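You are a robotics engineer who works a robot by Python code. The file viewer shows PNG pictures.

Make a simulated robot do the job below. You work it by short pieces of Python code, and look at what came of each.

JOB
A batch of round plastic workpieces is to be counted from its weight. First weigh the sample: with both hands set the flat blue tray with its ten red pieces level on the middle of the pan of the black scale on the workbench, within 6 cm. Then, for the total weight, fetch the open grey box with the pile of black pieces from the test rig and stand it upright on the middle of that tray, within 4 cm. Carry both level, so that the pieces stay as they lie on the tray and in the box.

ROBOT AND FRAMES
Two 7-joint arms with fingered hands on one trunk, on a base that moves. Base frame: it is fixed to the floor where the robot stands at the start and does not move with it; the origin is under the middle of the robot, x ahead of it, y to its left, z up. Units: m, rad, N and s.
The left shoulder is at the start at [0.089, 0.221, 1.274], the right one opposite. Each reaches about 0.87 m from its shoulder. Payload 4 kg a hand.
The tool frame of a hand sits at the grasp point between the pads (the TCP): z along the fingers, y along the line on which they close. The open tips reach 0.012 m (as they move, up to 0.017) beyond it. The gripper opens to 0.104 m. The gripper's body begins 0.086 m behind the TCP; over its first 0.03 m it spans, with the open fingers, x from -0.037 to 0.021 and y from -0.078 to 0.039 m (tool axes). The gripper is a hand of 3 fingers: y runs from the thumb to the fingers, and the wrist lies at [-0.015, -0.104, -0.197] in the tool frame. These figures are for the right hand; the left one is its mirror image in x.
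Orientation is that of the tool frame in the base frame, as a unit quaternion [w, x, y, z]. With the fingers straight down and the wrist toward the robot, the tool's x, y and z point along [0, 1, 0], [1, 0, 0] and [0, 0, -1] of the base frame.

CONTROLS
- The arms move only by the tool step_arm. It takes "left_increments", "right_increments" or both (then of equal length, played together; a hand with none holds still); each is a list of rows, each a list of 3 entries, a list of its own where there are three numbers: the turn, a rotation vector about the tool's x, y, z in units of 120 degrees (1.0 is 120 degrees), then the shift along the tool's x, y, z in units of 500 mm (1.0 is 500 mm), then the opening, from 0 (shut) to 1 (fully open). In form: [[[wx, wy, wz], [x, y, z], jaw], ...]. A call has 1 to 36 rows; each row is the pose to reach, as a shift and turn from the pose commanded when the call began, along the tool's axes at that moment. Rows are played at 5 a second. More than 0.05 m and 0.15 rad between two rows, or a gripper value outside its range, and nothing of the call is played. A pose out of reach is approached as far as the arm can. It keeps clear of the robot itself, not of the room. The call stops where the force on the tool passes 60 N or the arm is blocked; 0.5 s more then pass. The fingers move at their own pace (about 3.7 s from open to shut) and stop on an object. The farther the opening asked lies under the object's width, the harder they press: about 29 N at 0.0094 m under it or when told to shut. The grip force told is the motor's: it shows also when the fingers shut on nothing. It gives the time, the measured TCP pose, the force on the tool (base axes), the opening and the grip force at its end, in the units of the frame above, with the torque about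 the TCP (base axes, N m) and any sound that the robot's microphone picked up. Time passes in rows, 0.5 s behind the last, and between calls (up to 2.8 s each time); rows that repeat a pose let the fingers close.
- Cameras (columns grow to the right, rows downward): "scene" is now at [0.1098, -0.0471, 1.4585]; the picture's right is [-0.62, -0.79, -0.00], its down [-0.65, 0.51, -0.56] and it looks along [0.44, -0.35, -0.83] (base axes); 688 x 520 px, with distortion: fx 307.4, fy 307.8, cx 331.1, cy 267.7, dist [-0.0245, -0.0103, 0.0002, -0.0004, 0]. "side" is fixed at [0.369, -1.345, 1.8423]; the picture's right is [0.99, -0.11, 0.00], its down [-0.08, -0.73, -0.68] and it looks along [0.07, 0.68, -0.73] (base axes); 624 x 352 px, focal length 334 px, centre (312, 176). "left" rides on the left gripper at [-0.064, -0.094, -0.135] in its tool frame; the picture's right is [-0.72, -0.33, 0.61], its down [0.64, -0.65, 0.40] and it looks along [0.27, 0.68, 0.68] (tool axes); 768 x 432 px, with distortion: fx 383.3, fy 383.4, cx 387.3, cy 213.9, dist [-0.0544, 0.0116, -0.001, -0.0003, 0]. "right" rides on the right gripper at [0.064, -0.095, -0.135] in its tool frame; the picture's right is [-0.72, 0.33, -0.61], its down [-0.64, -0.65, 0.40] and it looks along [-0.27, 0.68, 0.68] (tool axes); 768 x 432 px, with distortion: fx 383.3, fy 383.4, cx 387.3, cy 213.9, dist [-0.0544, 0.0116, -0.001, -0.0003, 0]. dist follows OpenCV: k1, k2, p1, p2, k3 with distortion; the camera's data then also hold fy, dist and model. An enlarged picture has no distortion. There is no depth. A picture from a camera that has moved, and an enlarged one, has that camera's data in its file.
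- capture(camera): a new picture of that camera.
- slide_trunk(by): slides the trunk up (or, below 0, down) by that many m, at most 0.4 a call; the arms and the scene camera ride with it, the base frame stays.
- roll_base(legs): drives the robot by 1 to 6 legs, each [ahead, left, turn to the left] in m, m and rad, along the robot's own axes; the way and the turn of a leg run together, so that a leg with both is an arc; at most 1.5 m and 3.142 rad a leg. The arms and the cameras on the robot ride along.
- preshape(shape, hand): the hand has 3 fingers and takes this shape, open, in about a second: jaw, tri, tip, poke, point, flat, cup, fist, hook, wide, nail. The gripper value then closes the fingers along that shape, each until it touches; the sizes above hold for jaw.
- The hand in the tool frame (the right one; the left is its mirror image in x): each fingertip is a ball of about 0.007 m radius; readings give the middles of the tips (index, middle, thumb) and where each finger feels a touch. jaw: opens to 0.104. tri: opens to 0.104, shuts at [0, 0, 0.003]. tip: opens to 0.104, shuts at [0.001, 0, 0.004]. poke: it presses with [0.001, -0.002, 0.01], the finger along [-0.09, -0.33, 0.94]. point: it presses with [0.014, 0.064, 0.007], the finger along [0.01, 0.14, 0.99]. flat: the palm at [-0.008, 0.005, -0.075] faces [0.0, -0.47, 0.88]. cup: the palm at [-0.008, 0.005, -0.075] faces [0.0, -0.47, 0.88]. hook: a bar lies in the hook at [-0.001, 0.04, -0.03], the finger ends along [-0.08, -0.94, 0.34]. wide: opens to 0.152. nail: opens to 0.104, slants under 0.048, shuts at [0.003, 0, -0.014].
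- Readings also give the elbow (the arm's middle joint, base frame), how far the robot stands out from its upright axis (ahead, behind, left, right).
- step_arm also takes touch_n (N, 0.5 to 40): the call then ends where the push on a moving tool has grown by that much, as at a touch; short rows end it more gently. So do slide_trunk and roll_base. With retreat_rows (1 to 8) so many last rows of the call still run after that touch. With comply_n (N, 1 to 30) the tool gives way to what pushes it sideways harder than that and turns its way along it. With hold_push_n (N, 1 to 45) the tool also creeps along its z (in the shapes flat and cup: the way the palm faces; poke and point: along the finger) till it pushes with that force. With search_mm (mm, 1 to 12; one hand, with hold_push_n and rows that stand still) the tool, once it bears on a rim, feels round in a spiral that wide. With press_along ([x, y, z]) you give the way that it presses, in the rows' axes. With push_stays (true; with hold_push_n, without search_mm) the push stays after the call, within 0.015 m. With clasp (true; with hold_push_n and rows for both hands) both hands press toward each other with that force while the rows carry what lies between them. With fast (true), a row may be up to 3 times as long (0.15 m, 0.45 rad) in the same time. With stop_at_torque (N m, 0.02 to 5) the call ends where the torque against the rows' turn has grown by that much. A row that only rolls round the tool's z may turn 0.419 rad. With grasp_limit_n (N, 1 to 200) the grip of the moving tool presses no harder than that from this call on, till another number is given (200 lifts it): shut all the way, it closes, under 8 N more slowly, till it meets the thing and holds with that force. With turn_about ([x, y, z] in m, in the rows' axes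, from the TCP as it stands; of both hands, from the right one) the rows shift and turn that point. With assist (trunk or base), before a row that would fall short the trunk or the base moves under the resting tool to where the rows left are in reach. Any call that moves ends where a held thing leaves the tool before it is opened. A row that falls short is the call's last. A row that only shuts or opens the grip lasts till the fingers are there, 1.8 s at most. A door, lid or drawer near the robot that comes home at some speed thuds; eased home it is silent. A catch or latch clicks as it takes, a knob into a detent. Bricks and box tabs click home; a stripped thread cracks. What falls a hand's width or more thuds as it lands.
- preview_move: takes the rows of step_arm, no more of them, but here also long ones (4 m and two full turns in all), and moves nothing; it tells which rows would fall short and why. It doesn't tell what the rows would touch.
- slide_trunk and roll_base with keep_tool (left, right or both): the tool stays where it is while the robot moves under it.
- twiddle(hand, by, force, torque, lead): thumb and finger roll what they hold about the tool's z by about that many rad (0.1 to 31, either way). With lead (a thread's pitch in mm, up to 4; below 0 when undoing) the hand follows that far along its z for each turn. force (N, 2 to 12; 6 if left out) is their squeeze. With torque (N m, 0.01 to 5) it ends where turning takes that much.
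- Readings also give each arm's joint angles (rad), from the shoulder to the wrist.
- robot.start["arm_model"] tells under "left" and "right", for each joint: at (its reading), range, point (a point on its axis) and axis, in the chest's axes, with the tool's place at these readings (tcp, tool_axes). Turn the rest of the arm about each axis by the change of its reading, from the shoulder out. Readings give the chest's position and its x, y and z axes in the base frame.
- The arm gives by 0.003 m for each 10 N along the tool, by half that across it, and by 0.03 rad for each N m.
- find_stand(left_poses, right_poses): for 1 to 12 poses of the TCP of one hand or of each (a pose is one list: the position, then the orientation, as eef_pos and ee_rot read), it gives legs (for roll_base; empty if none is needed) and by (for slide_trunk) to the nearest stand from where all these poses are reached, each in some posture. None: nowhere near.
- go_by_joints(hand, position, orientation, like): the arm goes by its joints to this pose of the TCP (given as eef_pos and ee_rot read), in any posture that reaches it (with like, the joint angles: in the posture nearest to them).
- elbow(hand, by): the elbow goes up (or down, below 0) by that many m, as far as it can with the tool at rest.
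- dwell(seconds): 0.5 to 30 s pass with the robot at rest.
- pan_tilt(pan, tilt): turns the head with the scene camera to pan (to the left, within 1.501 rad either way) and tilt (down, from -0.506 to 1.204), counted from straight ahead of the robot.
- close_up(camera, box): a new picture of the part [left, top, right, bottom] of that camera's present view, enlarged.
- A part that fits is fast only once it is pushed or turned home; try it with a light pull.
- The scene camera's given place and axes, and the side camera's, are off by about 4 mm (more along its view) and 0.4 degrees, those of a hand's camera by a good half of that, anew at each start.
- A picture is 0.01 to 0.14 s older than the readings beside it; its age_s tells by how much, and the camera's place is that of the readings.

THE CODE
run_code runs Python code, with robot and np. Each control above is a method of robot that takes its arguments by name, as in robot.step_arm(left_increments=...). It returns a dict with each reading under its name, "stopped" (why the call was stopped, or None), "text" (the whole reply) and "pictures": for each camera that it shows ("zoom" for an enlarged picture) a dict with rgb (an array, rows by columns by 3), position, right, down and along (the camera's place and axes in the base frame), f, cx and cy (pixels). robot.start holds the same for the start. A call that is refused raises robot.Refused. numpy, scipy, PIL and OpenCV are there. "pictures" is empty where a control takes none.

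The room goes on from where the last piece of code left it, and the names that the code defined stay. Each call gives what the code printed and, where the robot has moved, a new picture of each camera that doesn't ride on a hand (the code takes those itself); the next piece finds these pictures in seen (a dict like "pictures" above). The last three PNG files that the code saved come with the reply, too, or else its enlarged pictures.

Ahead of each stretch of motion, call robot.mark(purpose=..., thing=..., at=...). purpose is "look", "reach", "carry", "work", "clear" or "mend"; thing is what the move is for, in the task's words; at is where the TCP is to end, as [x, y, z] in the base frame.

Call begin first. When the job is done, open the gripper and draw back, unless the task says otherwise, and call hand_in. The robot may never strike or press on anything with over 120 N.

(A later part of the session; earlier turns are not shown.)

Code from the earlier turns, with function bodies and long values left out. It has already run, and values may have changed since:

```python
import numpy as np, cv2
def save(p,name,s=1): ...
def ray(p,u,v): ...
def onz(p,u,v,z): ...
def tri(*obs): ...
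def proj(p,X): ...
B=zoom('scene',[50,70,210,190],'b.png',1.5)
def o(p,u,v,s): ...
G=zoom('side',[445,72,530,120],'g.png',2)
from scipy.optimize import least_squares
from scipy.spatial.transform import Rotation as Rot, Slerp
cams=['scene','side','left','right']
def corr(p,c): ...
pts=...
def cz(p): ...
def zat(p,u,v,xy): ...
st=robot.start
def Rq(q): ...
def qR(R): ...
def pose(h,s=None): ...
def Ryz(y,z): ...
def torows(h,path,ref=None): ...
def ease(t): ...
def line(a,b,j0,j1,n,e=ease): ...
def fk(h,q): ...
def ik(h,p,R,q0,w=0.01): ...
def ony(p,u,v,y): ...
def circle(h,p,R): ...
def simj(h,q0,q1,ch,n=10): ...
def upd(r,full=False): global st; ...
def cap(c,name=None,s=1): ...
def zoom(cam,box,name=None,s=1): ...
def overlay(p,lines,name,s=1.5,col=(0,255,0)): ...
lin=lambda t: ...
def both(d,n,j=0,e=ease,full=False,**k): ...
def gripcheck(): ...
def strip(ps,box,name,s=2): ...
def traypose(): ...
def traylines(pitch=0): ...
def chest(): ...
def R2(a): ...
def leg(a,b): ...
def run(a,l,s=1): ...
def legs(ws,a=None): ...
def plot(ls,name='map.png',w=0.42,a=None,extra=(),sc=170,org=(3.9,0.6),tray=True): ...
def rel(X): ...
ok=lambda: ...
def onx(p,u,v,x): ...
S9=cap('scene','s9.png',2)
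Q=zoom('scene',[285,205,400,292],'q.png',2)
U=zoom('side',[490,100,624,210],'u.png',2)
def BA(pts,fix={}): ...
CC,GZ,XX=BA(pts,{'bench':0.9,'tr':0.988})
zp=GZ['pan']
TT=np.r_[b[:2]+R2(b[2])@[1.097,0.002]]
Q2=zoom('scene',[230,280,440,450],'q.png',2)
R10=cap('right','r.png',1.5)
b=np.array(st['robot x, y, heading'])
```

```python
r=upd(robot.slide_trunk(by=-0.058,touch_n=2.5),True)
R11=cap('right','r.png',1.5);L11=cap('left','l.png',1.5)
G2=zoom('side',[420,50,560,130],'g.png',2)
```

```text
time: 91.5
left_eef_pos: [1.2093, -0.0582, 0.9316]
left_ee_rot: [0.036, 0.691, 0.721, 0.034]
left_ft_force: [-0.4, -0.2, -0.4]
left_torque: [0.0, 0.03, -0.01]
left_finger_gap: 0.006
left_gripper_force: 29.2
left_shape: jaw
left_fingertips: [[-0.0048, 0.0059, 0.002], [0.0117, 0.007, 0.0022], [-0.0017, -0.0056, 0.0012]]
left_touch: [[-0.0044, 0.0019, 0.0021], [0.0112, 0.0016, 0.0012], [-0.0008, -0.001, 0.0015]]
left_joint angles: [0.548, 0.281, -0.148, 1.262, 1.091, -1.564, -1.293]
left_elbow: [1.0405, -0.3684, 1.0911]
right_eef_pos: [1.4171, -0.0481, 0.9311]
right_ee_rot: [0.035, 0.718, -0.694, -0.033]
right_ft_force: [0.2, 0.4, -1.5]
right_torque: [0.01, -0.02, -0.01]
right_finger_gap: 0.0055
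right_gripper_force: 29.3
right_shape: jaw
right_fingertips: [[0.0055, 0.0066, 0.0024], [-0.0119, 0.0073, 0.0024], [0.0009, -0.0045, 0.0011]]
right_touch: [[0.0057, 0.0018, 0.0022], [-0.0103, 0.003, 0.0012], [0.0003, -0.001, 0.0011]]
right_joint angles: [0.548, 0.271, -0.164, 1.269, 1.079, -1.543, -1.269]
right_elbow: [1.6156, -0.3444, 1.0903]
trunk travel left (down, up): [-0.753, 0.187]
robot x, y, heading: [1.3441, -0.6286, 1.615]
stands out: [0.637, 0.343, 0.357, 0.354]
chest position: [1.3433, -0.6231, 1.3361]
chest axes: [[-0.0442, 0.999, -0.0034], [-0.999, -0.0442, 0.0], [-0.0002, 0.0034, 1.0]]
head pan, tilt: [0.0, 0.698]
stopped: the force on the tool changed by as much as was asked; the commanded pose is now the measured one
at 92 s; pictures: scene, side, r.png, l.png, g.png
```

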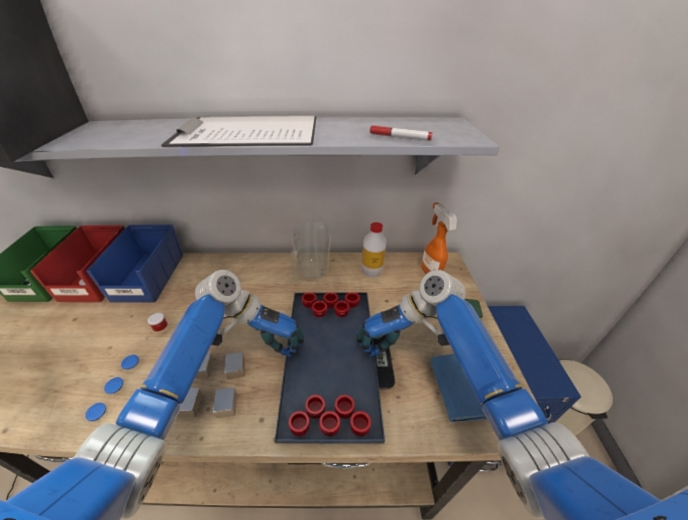

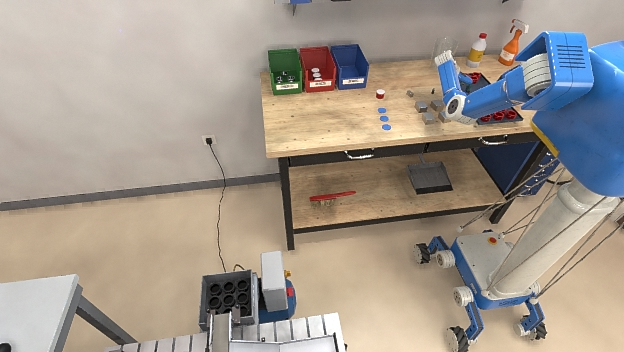

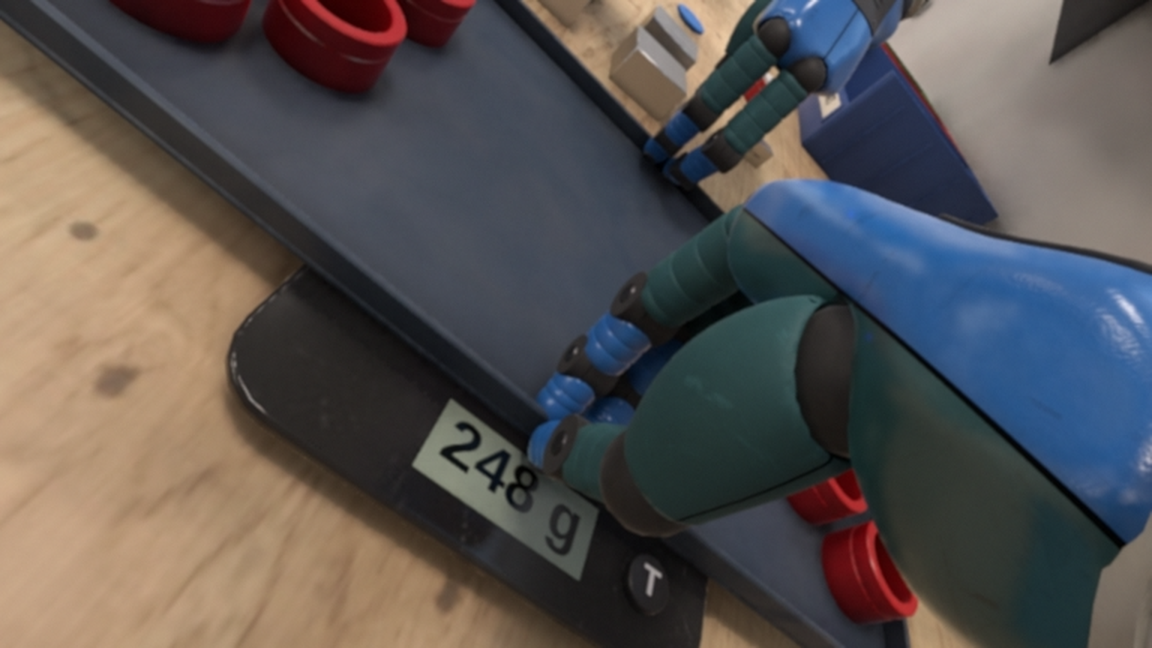

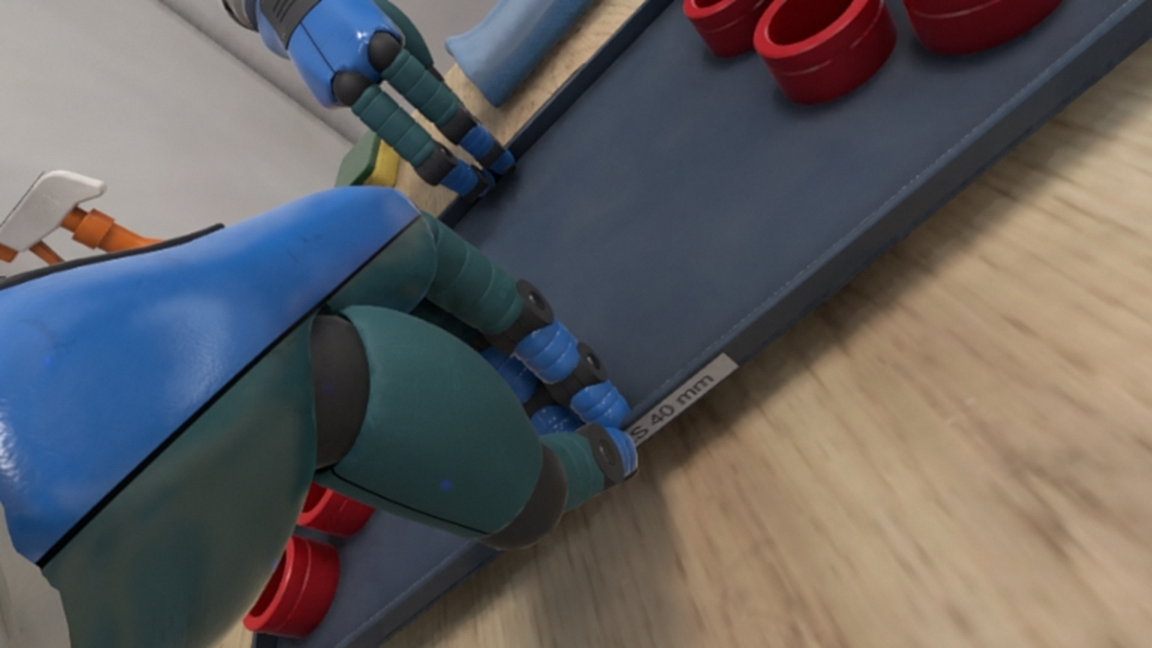

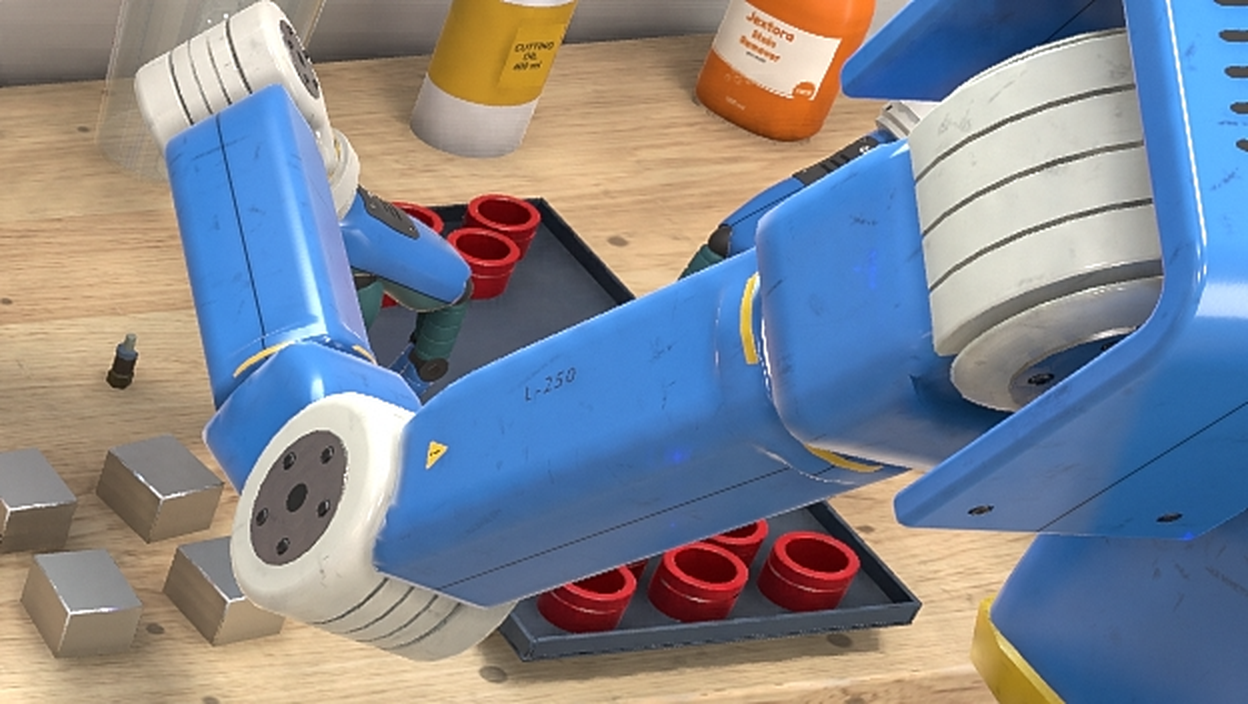

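```python
robot.mark(purpose='clear',thing='flat blue tray',at=[1.209,-0.058,1.02])
inc={}
prof=[(0.0003,0.06),(0.0008,0.11),(0.0015,0.16),(0.003,0.21),(0.006,0.26),(0.014,0.3),(0.028,0.3),(0.046,0.3),(0.064,0.3),(0.078,0.3),(0.085,0.3)]
for h in ('left','right'):
    p,R=pose(h); inc[h+'_increments']=torows(h,[(p+[0,0,dz],R,j) for dz,j in prof])
r=upd(robot.step_arm(**inc))
Q3=zoom('scene',[230,280,440,450],'q.png',2)
R12=cap('right','r.png',1.5)
I2=zoom('side',[190,262,280,340],'i.png',2)
```

```text
t 95.2 stopped: None base [1.3441, -0.6286, 1.615] out [0.64, 0.343, 0.367, 0.363] chest [1.3439, -0.6241, 1.3355]
  left [1.2094, -0.0594, 1.0173] [0.035, 0.691, 0.721, 0.035] F [-0.1, -0.1, -0.4] T [0.01, -0.02, -0.02] gap 0.0313 0.0 elbow [1.0302, -0.3536, 1.1045]
  right [1.4169, -0.0494, 1.0168] [0.035, 0.718, -0.694, -0.035] F [-0.1, -0.4, 0.4] T [0.03, 0.01, 0.02] gap 0.0302 0.0 elbow [1.6254, -0.3275, 1.1043]
at 95 s; pictures: scene, side, q.png, r.png, i.png
```

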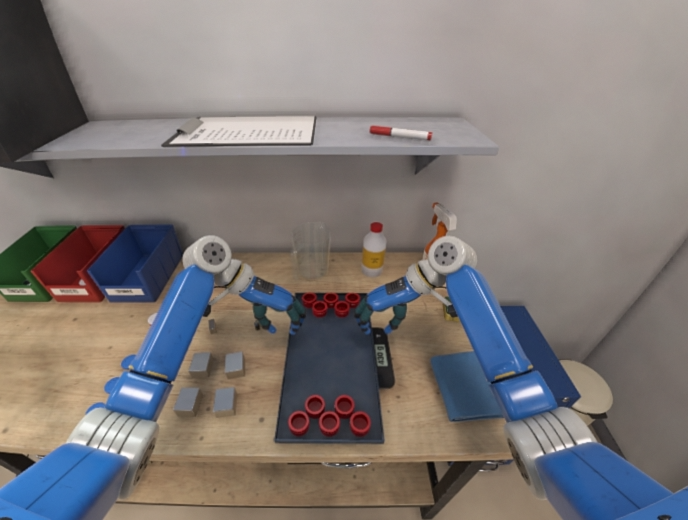

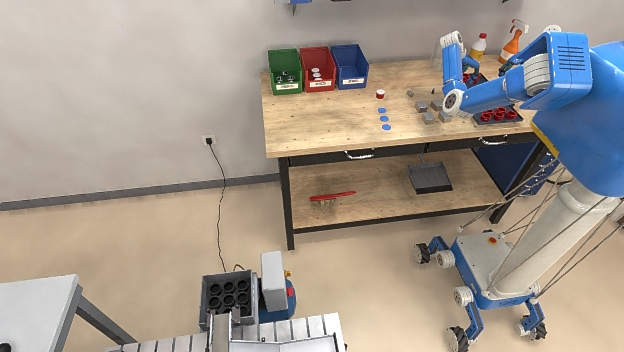

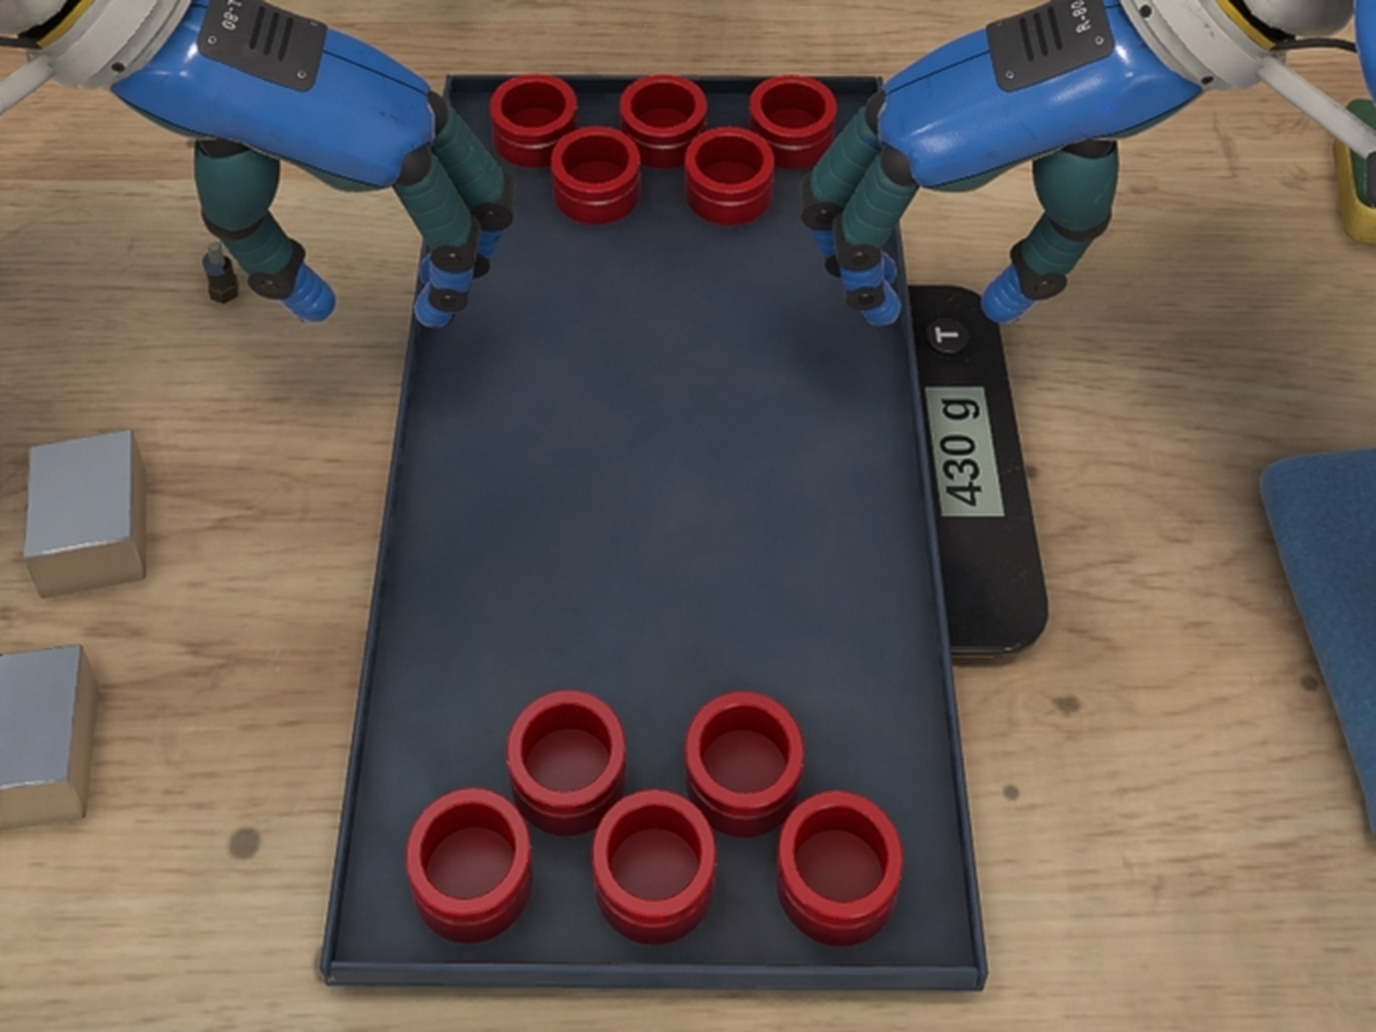

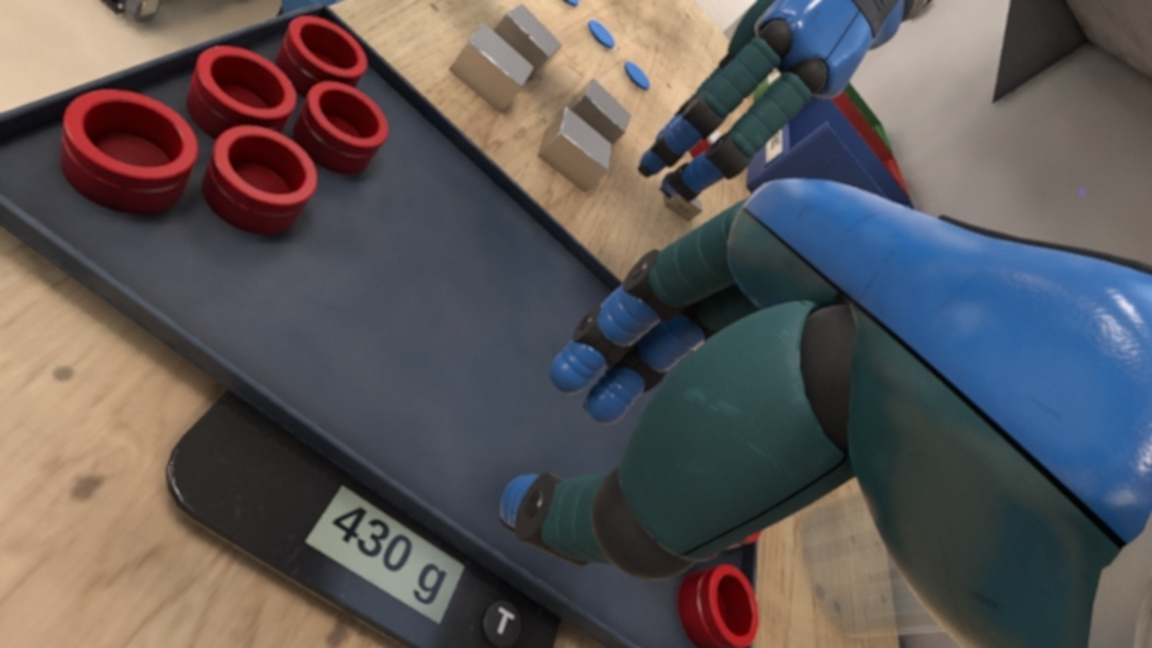

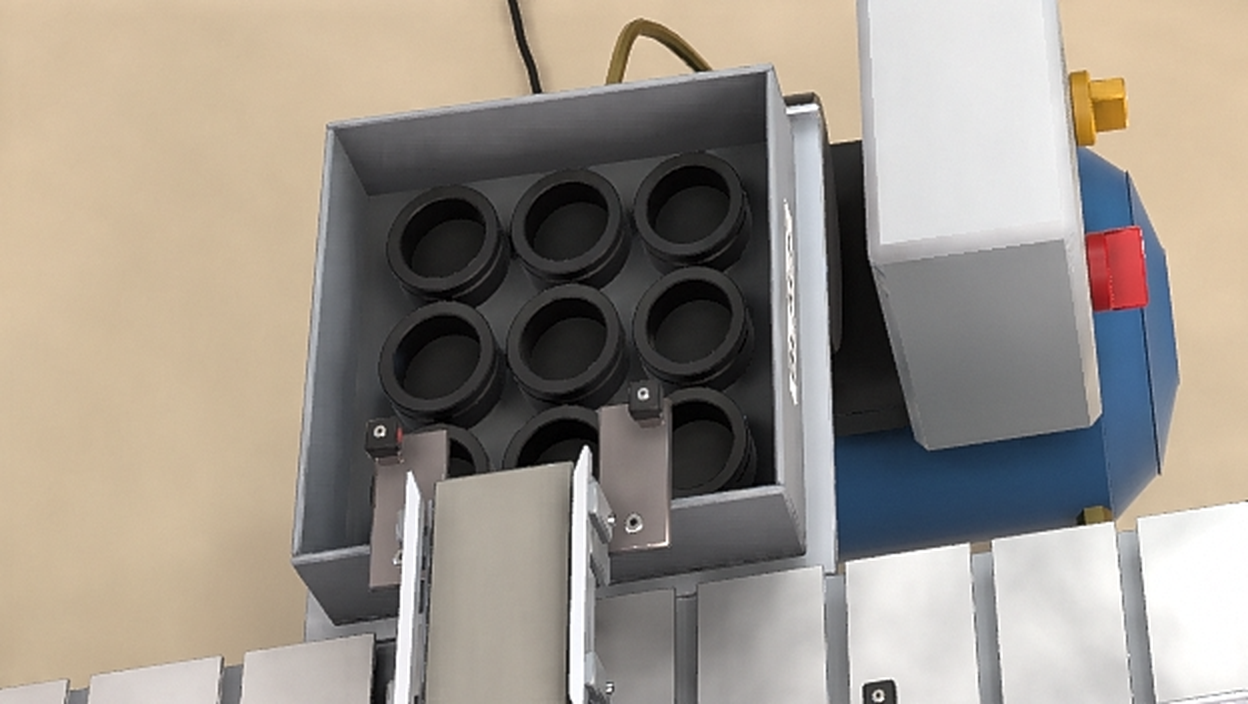

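```python
tc=np.array([onz(*o(cz(Q3),u,v,2),0.932) for u,v in [(446,75),(881,76),(988,974),(320,969)]]); TC=tc.mean(0); print('tray',tc,TC,np.arctan2(*(tc[0]+tc[1]-tc[2]-tc[3])[1::-1]))
q=cz(I2)
print('plate',XX['plate'])
for zb in (0.775,0.78,0.785):
    a1=onz(*o(q,805,553,2),zb);a2=onz(*o(q,335,624,2),zb)
    print(zb,a1,a2,zat(*o(q,783,486,2),a1[:2]),zat(*o(q,292,558,2),a2[:2]))
for z in (0.84,0.85,0.86):
    c=np.array([onz(*o(q,u,v,2),z) for u,v in [(327,124),(773,64),(783,486),(292,558)]]); print(z,c[:,:2].ravel(),np.linalg.norm(c-np.roll(c,1,0),axis=1))
for z in (0.79,0.8,0.81,0.82):
    print(z,np.linalg.norm(onz(*o(q,507,340,2),z)-onz(*o(q,624,340,2),z)),[onz(*o(q,u,v,2),z)[:2] for u,v in [(444,238),(566,221),(689,205),(437,357),(565,339),(690,320)]])
for z in (0.87,0.9,0.92):
    print(z,[onz(*o(q,u,v,2),z)[:2] for u,v in [(380,420),(645,380),(670,398),(436,481),(573,462)]])
```

```text
tray [[ 1.1998  0.1415  0.932 ]
 [ 1.4089  0.1499  0.932 ]
 [ 1.4244 -0.2499  0.932 ]
 [ 1.2142 -0.2577  0.932 ]] [ 1.3118 -0.054   0.932 ] 1.608082652851978
plate [ 0.4902 -0.9535  0.782 ]
0.775 [ 0.2316 -0.9575  0.775 ] [ 0.0742 -0.9651  0.775 ] [ 0.232  -0.9574  0.8358] [ 0.0748 -0.9646  0.8359]
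0.78 [ 0.2323 -0.9593  0.78  ] [ 0.0756 -0.9668  0.78  ] [ 0.2326 -0.9592  0.8405] [ 0.0761 -0.9664  0.8406]
0.785 [ 0.2329 -0.9611  0.785 ] [ 0.077  -0.9686  0.785 ] [ 0.2333 -0.961   0.8452] [ 0.0775 -0.9682  0.8453]
0.84 [ 0.0687 -0.8155  0.2258 -0.808   0.2325 -0.959   0.076  -0.9662] [0.1508 0.1573 0.1511 0.1567]
0.85 [ 0.0717 -0.8208  0.2273 -0.8134  0.2339 -0.9628  0.0789 -0.97  ] [0.1493 0.1557 0.1496 0.1552]
0.86 [ 0.0747 -0.8261  0.2287 -0.8187  0.2353 -0.9667  0.0818 -0.9737] [0.1478 0.1541 0.1481 0.1536]
0.79 0.04146608522822733 [array([ 0.1015, -0.8384]), array([ 0.1451, -0.8363]), array([ 0.1894, -0.8346]), array([ 0.1032, -0.8825]), array([ 0.1478, -0.8805]), array([ 0.1916, -0.8779])]
0.8 0.041071578441834435 [array([ 0.104 , -0.8432]), array([ 0.1472, -0.8411]), array([ 0.1911, -0.8394]), array([ 0.1058, -0.8869]), array([ 0.1499, -0.8849]), array([ 0.1932, -0.8824])]
0.81 0.040677071655441516 [array([ 0.1065, -0.848 ]), array([ 0.1493, -0.8459]), array([ 0.1928, -0.8443]), array([ 0.1083, -0.8913]), array([ 0.152 , -0.8893]), array([ 0.1949, -0.8868])]
0.82 0.04028256486904859 [array([ 0.1091, -0.8528]), array([ 0.1515, -0.8508]), array([ 0.1945, -0.8491]), array([ 0.1108, -0.8957]), array([ 0.1541, -0.8937]), array([ 0.1966, -0.8912])]
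0.87 [array([ 0.1073, -0.9366]), array([ 0.1914, -0.932 ]), array([ 0.1997, -0.9387]), array([ 0.1271, -0.958 ]), array([ 0.1699, -0.9563])]
0.9 [array([ 0.1154, -0.9492]), array([ 0.1969, -0.9447]), array([ 0.2049, -0.9512]), array([ 0.1346, -0.9699]), array([ 0.1761, -0.9683])]
0.92 [array([ 0.1207, -0.9576]), array([ 0.2005, -0.9532]), array([ 0.2084, -0.9596]), array([ 0.1395, -0.9779]), array([ 0.1802, -0.9762])]
at 95 s; pictures: none, as the robot has not moved
```

```python
BC=np.array([0.151,-0.887,0.8405]); BY=0.047
def grasps(lean_r=0.45,lean_l=0.0,depth=0.016,BC=BC,BY=BY,half=0.0765,tr=0.0,tl=0.0):
    ex=np.array([np.cos(BY),np.sin(BY),0]); R0=Ryz(-ex,[0,0,-1])
    return {'left':(BC+ex*half-[0,0,depth],R0*Rot.from_rotvec([0,lean_l,0])*Rot.from_rotvec([tl,0,0])),'right':(BC-ex*half-[0,0,depth],R0*Rot.from_rotvec([0,lean_r,0])*Rot.from_rotvec([tr,0,0]))}
g=grasps(); print([ (g[h][0]+g[h][1].apply([s*0.015,-0.104,-0.197])) for h,s in (('left',1),('right',-1))])
def segd(p,a,b):
    t=np.clip((p-a)@(b-a)/((b-a)@(b-a)),0,1); return np.linalg.norm(p-a-t*(b-a))
def polyd(P,Q_):
    P=np.array(P,float);Q_=np.array(Q_,float)
    if cv2.intersectConvexConvex(P.astype('float32'),Q_.astype('float32'))[0]>0: return -1
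    return min(min(segd(p,Q_[i],Q_[i-1]) for p in P for i in range(len(Q_))),min(segd(p,P[i],P[i-1]) for p in Q_ for i in range(len(P))))
LOW=[[(0.36,-0.54),(-0.05,-0.54),(-0.05,-0.8),(0.36,-0.8)],[(0.49,-0.955),(-0.21,-0.98),(-0.125,-2.77),(0.62,-2.72),(0.54,-1.0)],[(0.32,-0.26),(1.74,-0.2),(1.72,0.3),(0.3,0.3)]]
BASE=np.array([(.31,.235),(.31,-.235),(-.33,-.235),(-.33,.235)])
def clear(b): return [round(polyd(BASE@R2(b[2]).T+b[:2],ob),3) for ob in LOW]
def solve(b,cz_,g,q0s):
    Rb=Rot.from_rotvec([0,0,b[2]]); c=np.array([b[0],b[1],cz_]); out={}
    for h in g:
        q_,e=ik(h,Rb.inv().apply(g[h][0]-c),Rb.inv()*g[h][1],q0s[h]); out[h]=(q_,e,Rb.apply(fk(h,q_)[2])+c)
    return out
q0s={h:np.array(st[h+'_joint angles']) for h in ('left','right')}
for b_ in [(0.72,-0.67,np.pi),(0.73,-0.66,np.pi+0.047),(0.75,-0.64,np.pi+0.15),(0.78,-0.63,np.pi+0.3),(0.82,-0.66,np.pi+0.5),(0.80,-0.67,np.pi+0.8)]:
    b_=np.array(b_); print(b_,clear(b_))
    s=solve(b_,1.22,g,q0s)
    for h in s: print('   ',h,s[h][0].round(2),round(s[h][1],4),'elbow',s[h][2][3].round(3))
```

```text
[array([ 0.332 , -0.8935,  1.0215]), array([ 0.1738, -0.7866,  0.9954])]
[ 0.72   -0.67    3.1416] [np.float64(0.05), np.float64(0.05), np.float64(0.179)]
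    left [-0.02 -0.12  0.06  2.07 -0.08 -1.4  -0.08] 0.0011 elbow [ 0.628 -0.86   0.902]
    right [ 0.82 -0.38 -0.16  0.76 -0.09 -0.8   0.71] 0.0024 elbow [ 0.437 -0.602  1.028]
[ 0.73   -0.66    3.1886] [np.float64(0.054), np.float64(0.048), np.float64(0.18)]
    left [ 0.04 -0.09  0.04  2.01 -0.06 -1.4  -0.06] 0.0011 elbow [ 0.629 -0.863  0.903]
    right [ 0.85 -0.34 -0.15  0.73 -0.08 -0.78  0.74] 0.0025 elbow [ 0.433 -0.597  1.033]
[ 0.75   -0.64    3.2916] [np.float64(0.061), np.float64(0.037), np.float64(0.129)]
    left [ 0.17 -0.05 -0.02  1.86 -0.02 -1.37 -0.05] 0.001 elbow [ 0.632 -0.867  0.91 ]
    right [ 0.89 -0.26 -0.12  0.69 -0.06 -0.77  0.79] 0.0026 elbow [ 0.427 -0.59   1.039]
[ 0.78   -0.63    3.4416] [np.float64(0.065), np.float64(0.049), np.float64(0.078)]
    left [ 0.36 -0.05 -0.13  1.61  0.02 -1.31 -0.  ] 0.001 elbow [ 0.64  -0.88   0.931]
    right [ 0.87 -0.14 -0.02  0.74 -0.04 -0.79  0.77] 0.0023 elbow [ 0.43  -0.593  1.031]
[ 0.82   -0.66    3.6416] [np.float64(0.075), np.float64(0.099), np.float64(0.064)]
    left [ 0.63 -0.18 -0.32  1.19  0.02 -1.15  0.11] 0.0011 elbow [ 0.651 -0.91   0.98 ]
    right [ 0.71  0.02  0.22  0.98  0.   -0.89  0.6 ] 0.0016 elbow [ 0.453 -0.626  0.997]
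[ 0.8    -0.67    3.9416] [np.float64(0.055), np.float64(0.108), np.float64(0.032)]
    left [ 0.81 -0.4  -0.49  0.86  0.08 -1.01  0.11] 0.0015 elbow [ 0.654 -0.906  1.026]
    right [ 0.44  0.02  0.58  1.45 -0.01 -1.08  0.42] 0.0012 elbow [ 0.471 -0.674  0.943]
at 95 s; pictures: none, as the robot has not moved
```

```python
ls=legs([(1.30,-0.80,1.85),(1.03,-0.76,np.pi+0.3)]); print(ls)
a=np.array(st['robot x, y, heading'])
for l in ls:
    print([min(clear(run(a,l,s))) for s in np.linspace(0,1,9)]); a=run(a,l)
plot(ls,w=0.37,sc=400,org=(0.5,0.5))
```

```text
[[-0.16243741066714232, 0.07128398502942059, 0.2350000000000001], [0.2857370850708399, 0.10388723790543433, 1.5915926535897928]]
[np.float64(0.101), np.float64(0.115), np.float64(0.129), np.float64(0.144), np.float64(0.159), np.float64(0.175), np.float64(0.191), np.float64(0.207), np.float64(0.224)]
[np.float64(0.224), np.float64(0.171), np.float64(0.138), np.float64(0.127), np.float64(0.138), np.float64(0.171), np.float64(0.224), np.float64(0.236), np.float64(0.218)]
at 95 s; pictures: map.png
```

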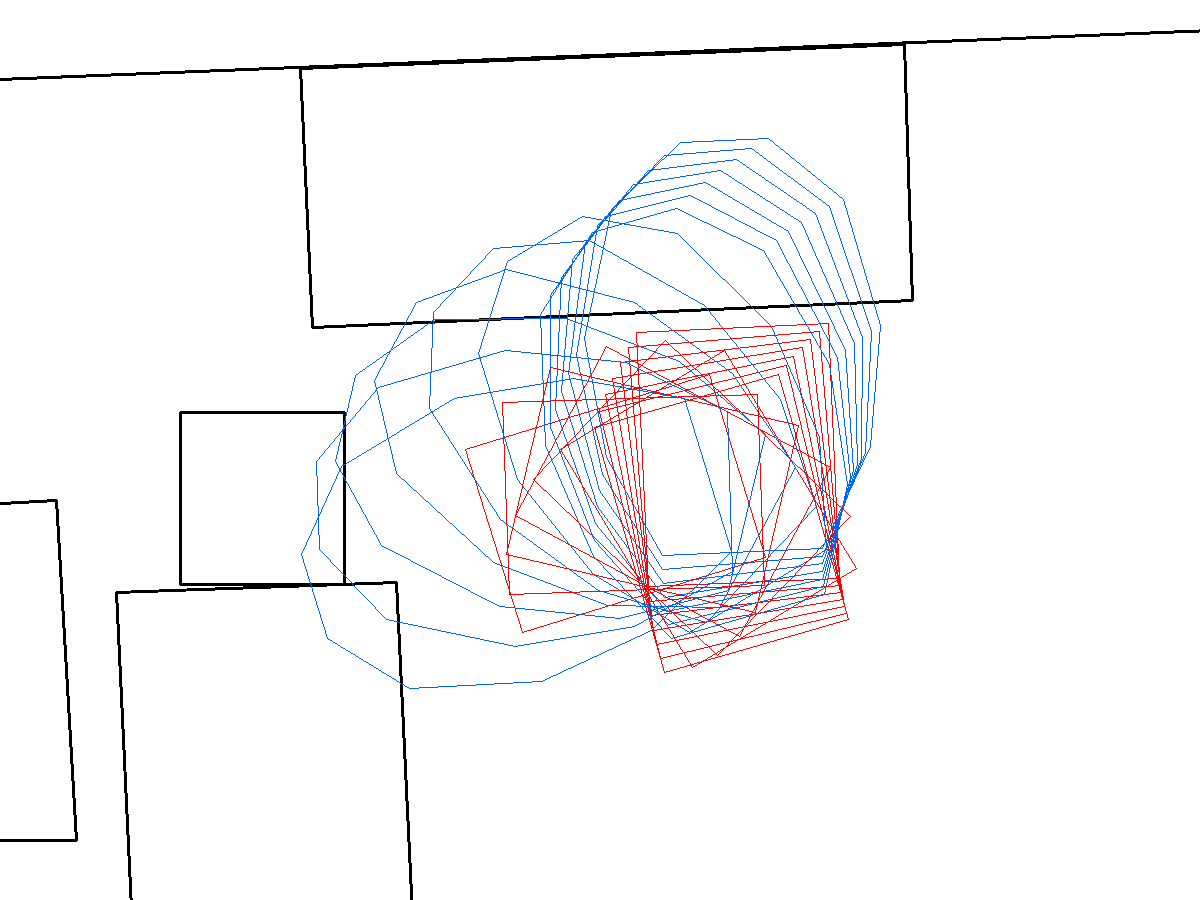

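```python
robot.mark(purpose='reach',thing='open grey box',at=[0.228,-0.883,0.825])
r=upd(robot.roll_base(legs=ls))
S11=cap('scene','s.png',2)
uv=proj(S11,BC)[0]; print(uv)
V=zoom('scene',[uv[0]-70,uv[1]-55,uv[0]+55,uv[1]+40],'v.png',2)
```

```text
t 101.0 stopped: None base [1.0327, -0.7604, -2.851] out [0.64, 0.337, 0.367, 0.363] chest [1.0289, -0.7615, 1.3371]
  left [0.5137, -1.0312, 1.0175] [-0.006, -0.144, 0.988, 0.049] F [-0.7, -1.0, 0.0] T [0.02, -0.02, -0.01] gap 0.0313 0.0 elbow [0.8389, -1.1322, 1.1062]
  right [0.4538, -0.8331, 1.0169] [0.048, 0.989, 0.141, 0.008] F [0.3, -0.4, 0.1] T [-0.02, 0.0, -0.01] gap 0.0307 0.0 elbow [0.6687, -0.5613, 1.1054]
  * cut short: leg 2
[370.9035 288.5193]
at 101 s; pictures: scene, side, s.png, v.png
```

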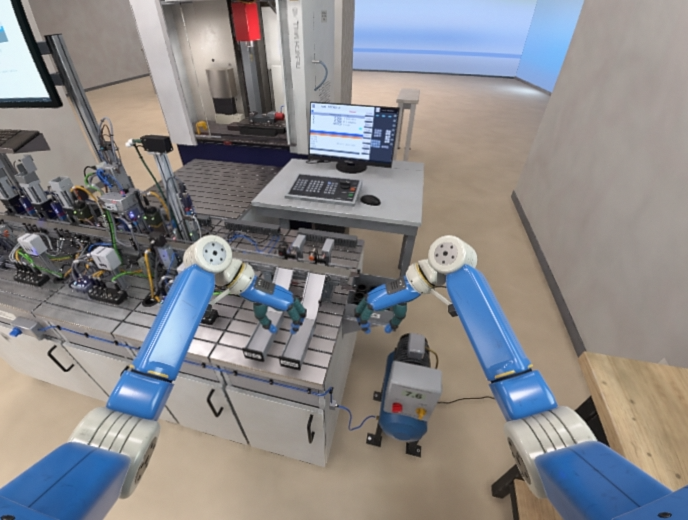

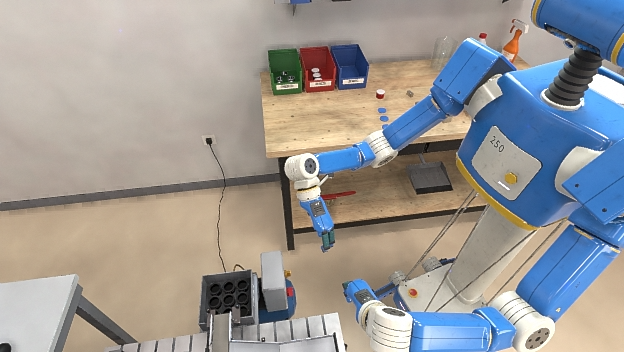

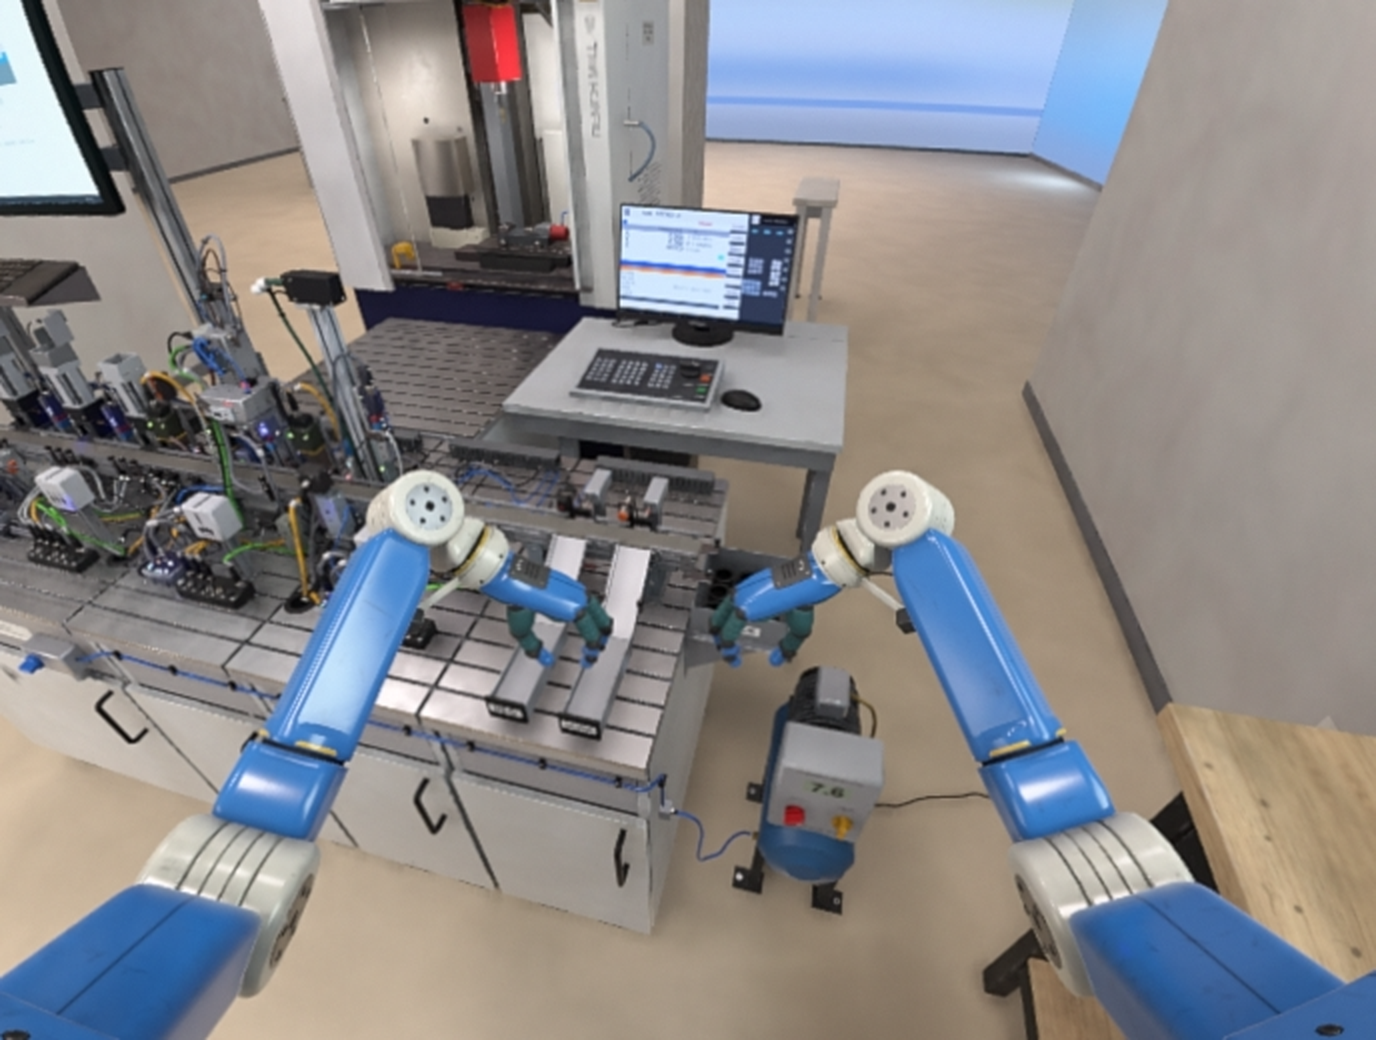

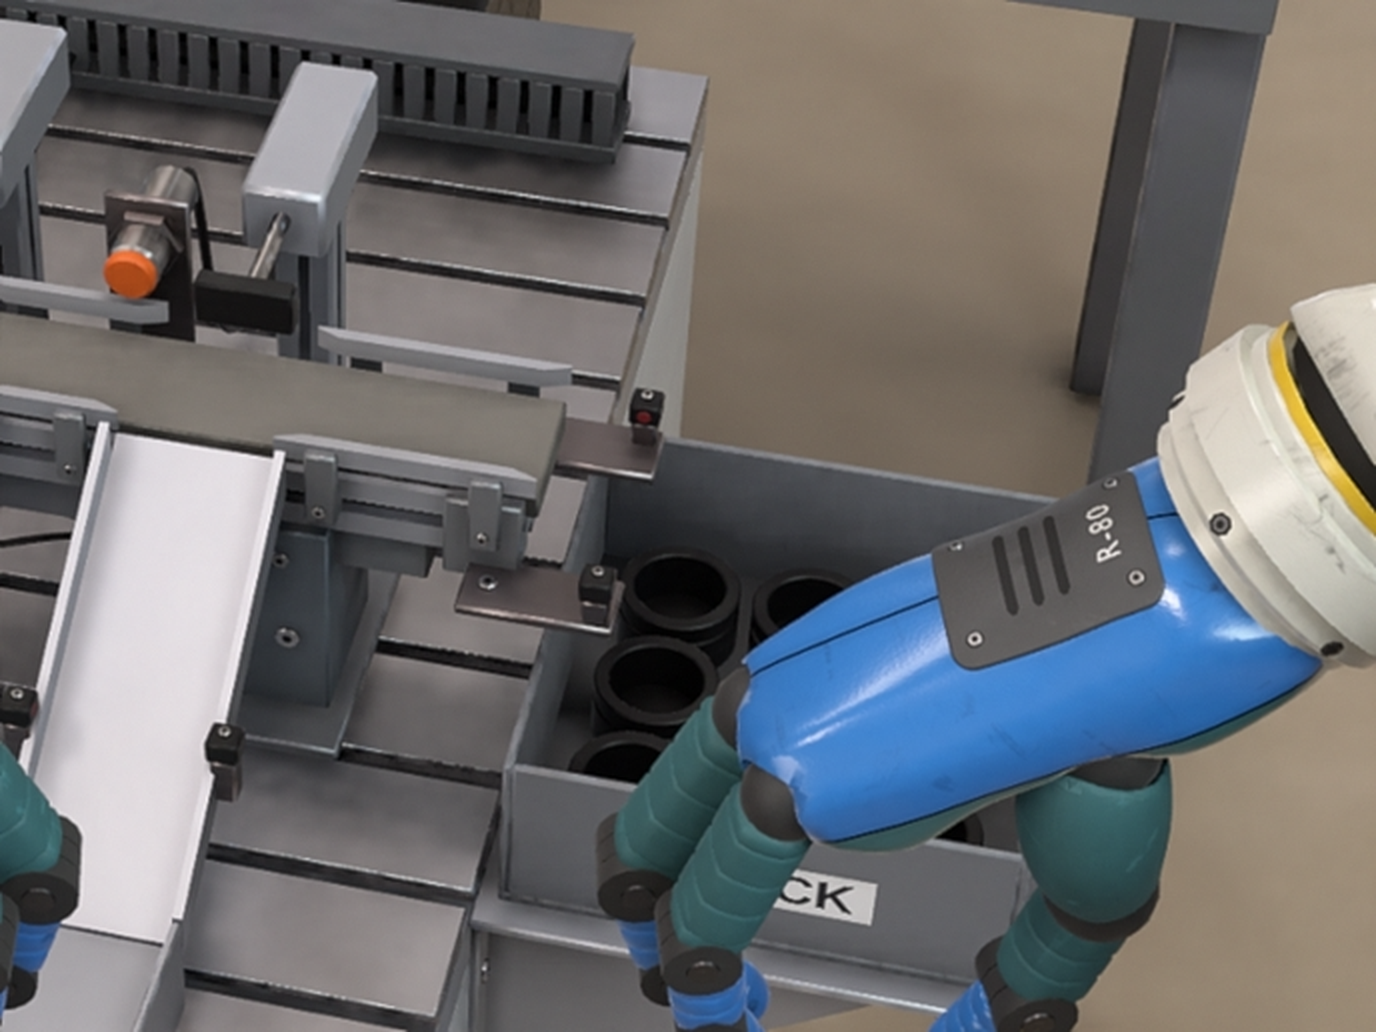

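```python
q=cz(I2); v=cz(V)
for n,a,b_ in [('box top near',(783,486),(510,767)),('box bottom near',(805,553),(506,898)),('sensor near',(643,394),(598,572)),('sensor far',(379,432),(647,395)),('bracket near tip',(670,398),(612,628)),('bracket near back',(668,546),(456,605)),('bracket far tip',(447,430),(655,474)),('belt',(436,481),(565,403)),('piece',(565,458),(655,680))]:
    print(n,tri(o(q,*a,2),o(v,*b_,2)))
s_=cz(S11)
print('compr',tri(o(q,1145,268,2),o(s_,793,818,2)),tri(o(q,1125,103,2),o(s_,842,829,2)),[onz(*o(s_,u,w,2),0) for u,w in [(733,887),(761,894),(811,907),(842,914),(652,933),(985,990),(1005,997)]])
print('tank',tri(o(q,1178,330,2),o(s_,805,870,2)))
print('hose',[ony(*o(s_,700,857,2),y) for y in (-0.9,-0.85)], 'handle',onx(*o(s_,620,860,2),0.53),'filter',ony(*o(s_,668,812,2),-0.94))
print('far rim',onz(*o(v,700,443,2),0.84),onz(*o(v,1040,496,2),0.84),'near rim',onz(*o(v,620,785,2),0.84),onz(*o(v,1000,852,2),0.84))
L13=cap('left','l.png',1.5);R13=cap('right','r.png',1.5)
```

```text
box top near (array([ 0.2317, -0.9567,  0.8342]), [0.0001, 0.0001])
box bottom near (array([ 0.2312, -0.9568,  0.7748]), [0.0007, 0.0007])
sensor near (array([ 0.1931, -0.9416,  0.8825]), [0.0002, 0.0002])
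sensor far (array([ 0.1107, -0.9456,  0.8825]), [0.0001, 0.0001])
bracket near tip (array([ 0.1984, -0.936 ,  0.8655]), [0.0009, 0.0009])
bracket near back (array([ 0.1999, -0.9828,  0.8637]), [0.0004, 0.0004])
bracket far tip (array([ 0.1272, -0.939 ,  0.8647]), [0.0009, 0.0009])
belt (array([ 0.1326, -0.9668,  0.8921]), [0.0, 0.0])
piece (array([ 0.1536, -0.9284,  0.8035]), [0.0003, 0.0003])
compr (array([ 0.348 , -0.7347,  0.4806]), [0.0026, 0.0026]) (array([ 0.3432, -0.65  ,  0.4795]), [0.003, 0.003]) [array([ 0.3067, -0.8128,  0.    ]), array([ 0.3032, -0.7467,  0.    ]), array([ 0.2985, -0.6309,  0.    ]), array([ 0.2937, -0.5607,  0.    ]), array([ 0.454 , -0.9664,  0.    ]), array([ 0.3627, -0.2525,  0.    ]), array([ 0.3652, -0.2118,  0.    ])]
tank (array([ 0.3584, -0.6895,  0.3087]), [0.0063, 0.0063])
hose [array([ 0.2898, -0.9   ,  0.0678]), array([ 0.6108, -0.85  ,  0.8575])] handle [ 0.53   -0.987   0.5596] filter [ 0.4249 -0.94    0.5375]
far rim [ 0.0798 -0.9325  0.84  ] [ 0.0738 -0.8229  0.84  ] near rim [ 0.2346 -0.9229  0.84  ] [ 0.2287 -0.8131  0.84  ]
at 101 s; pictures: l.png, r.png
```

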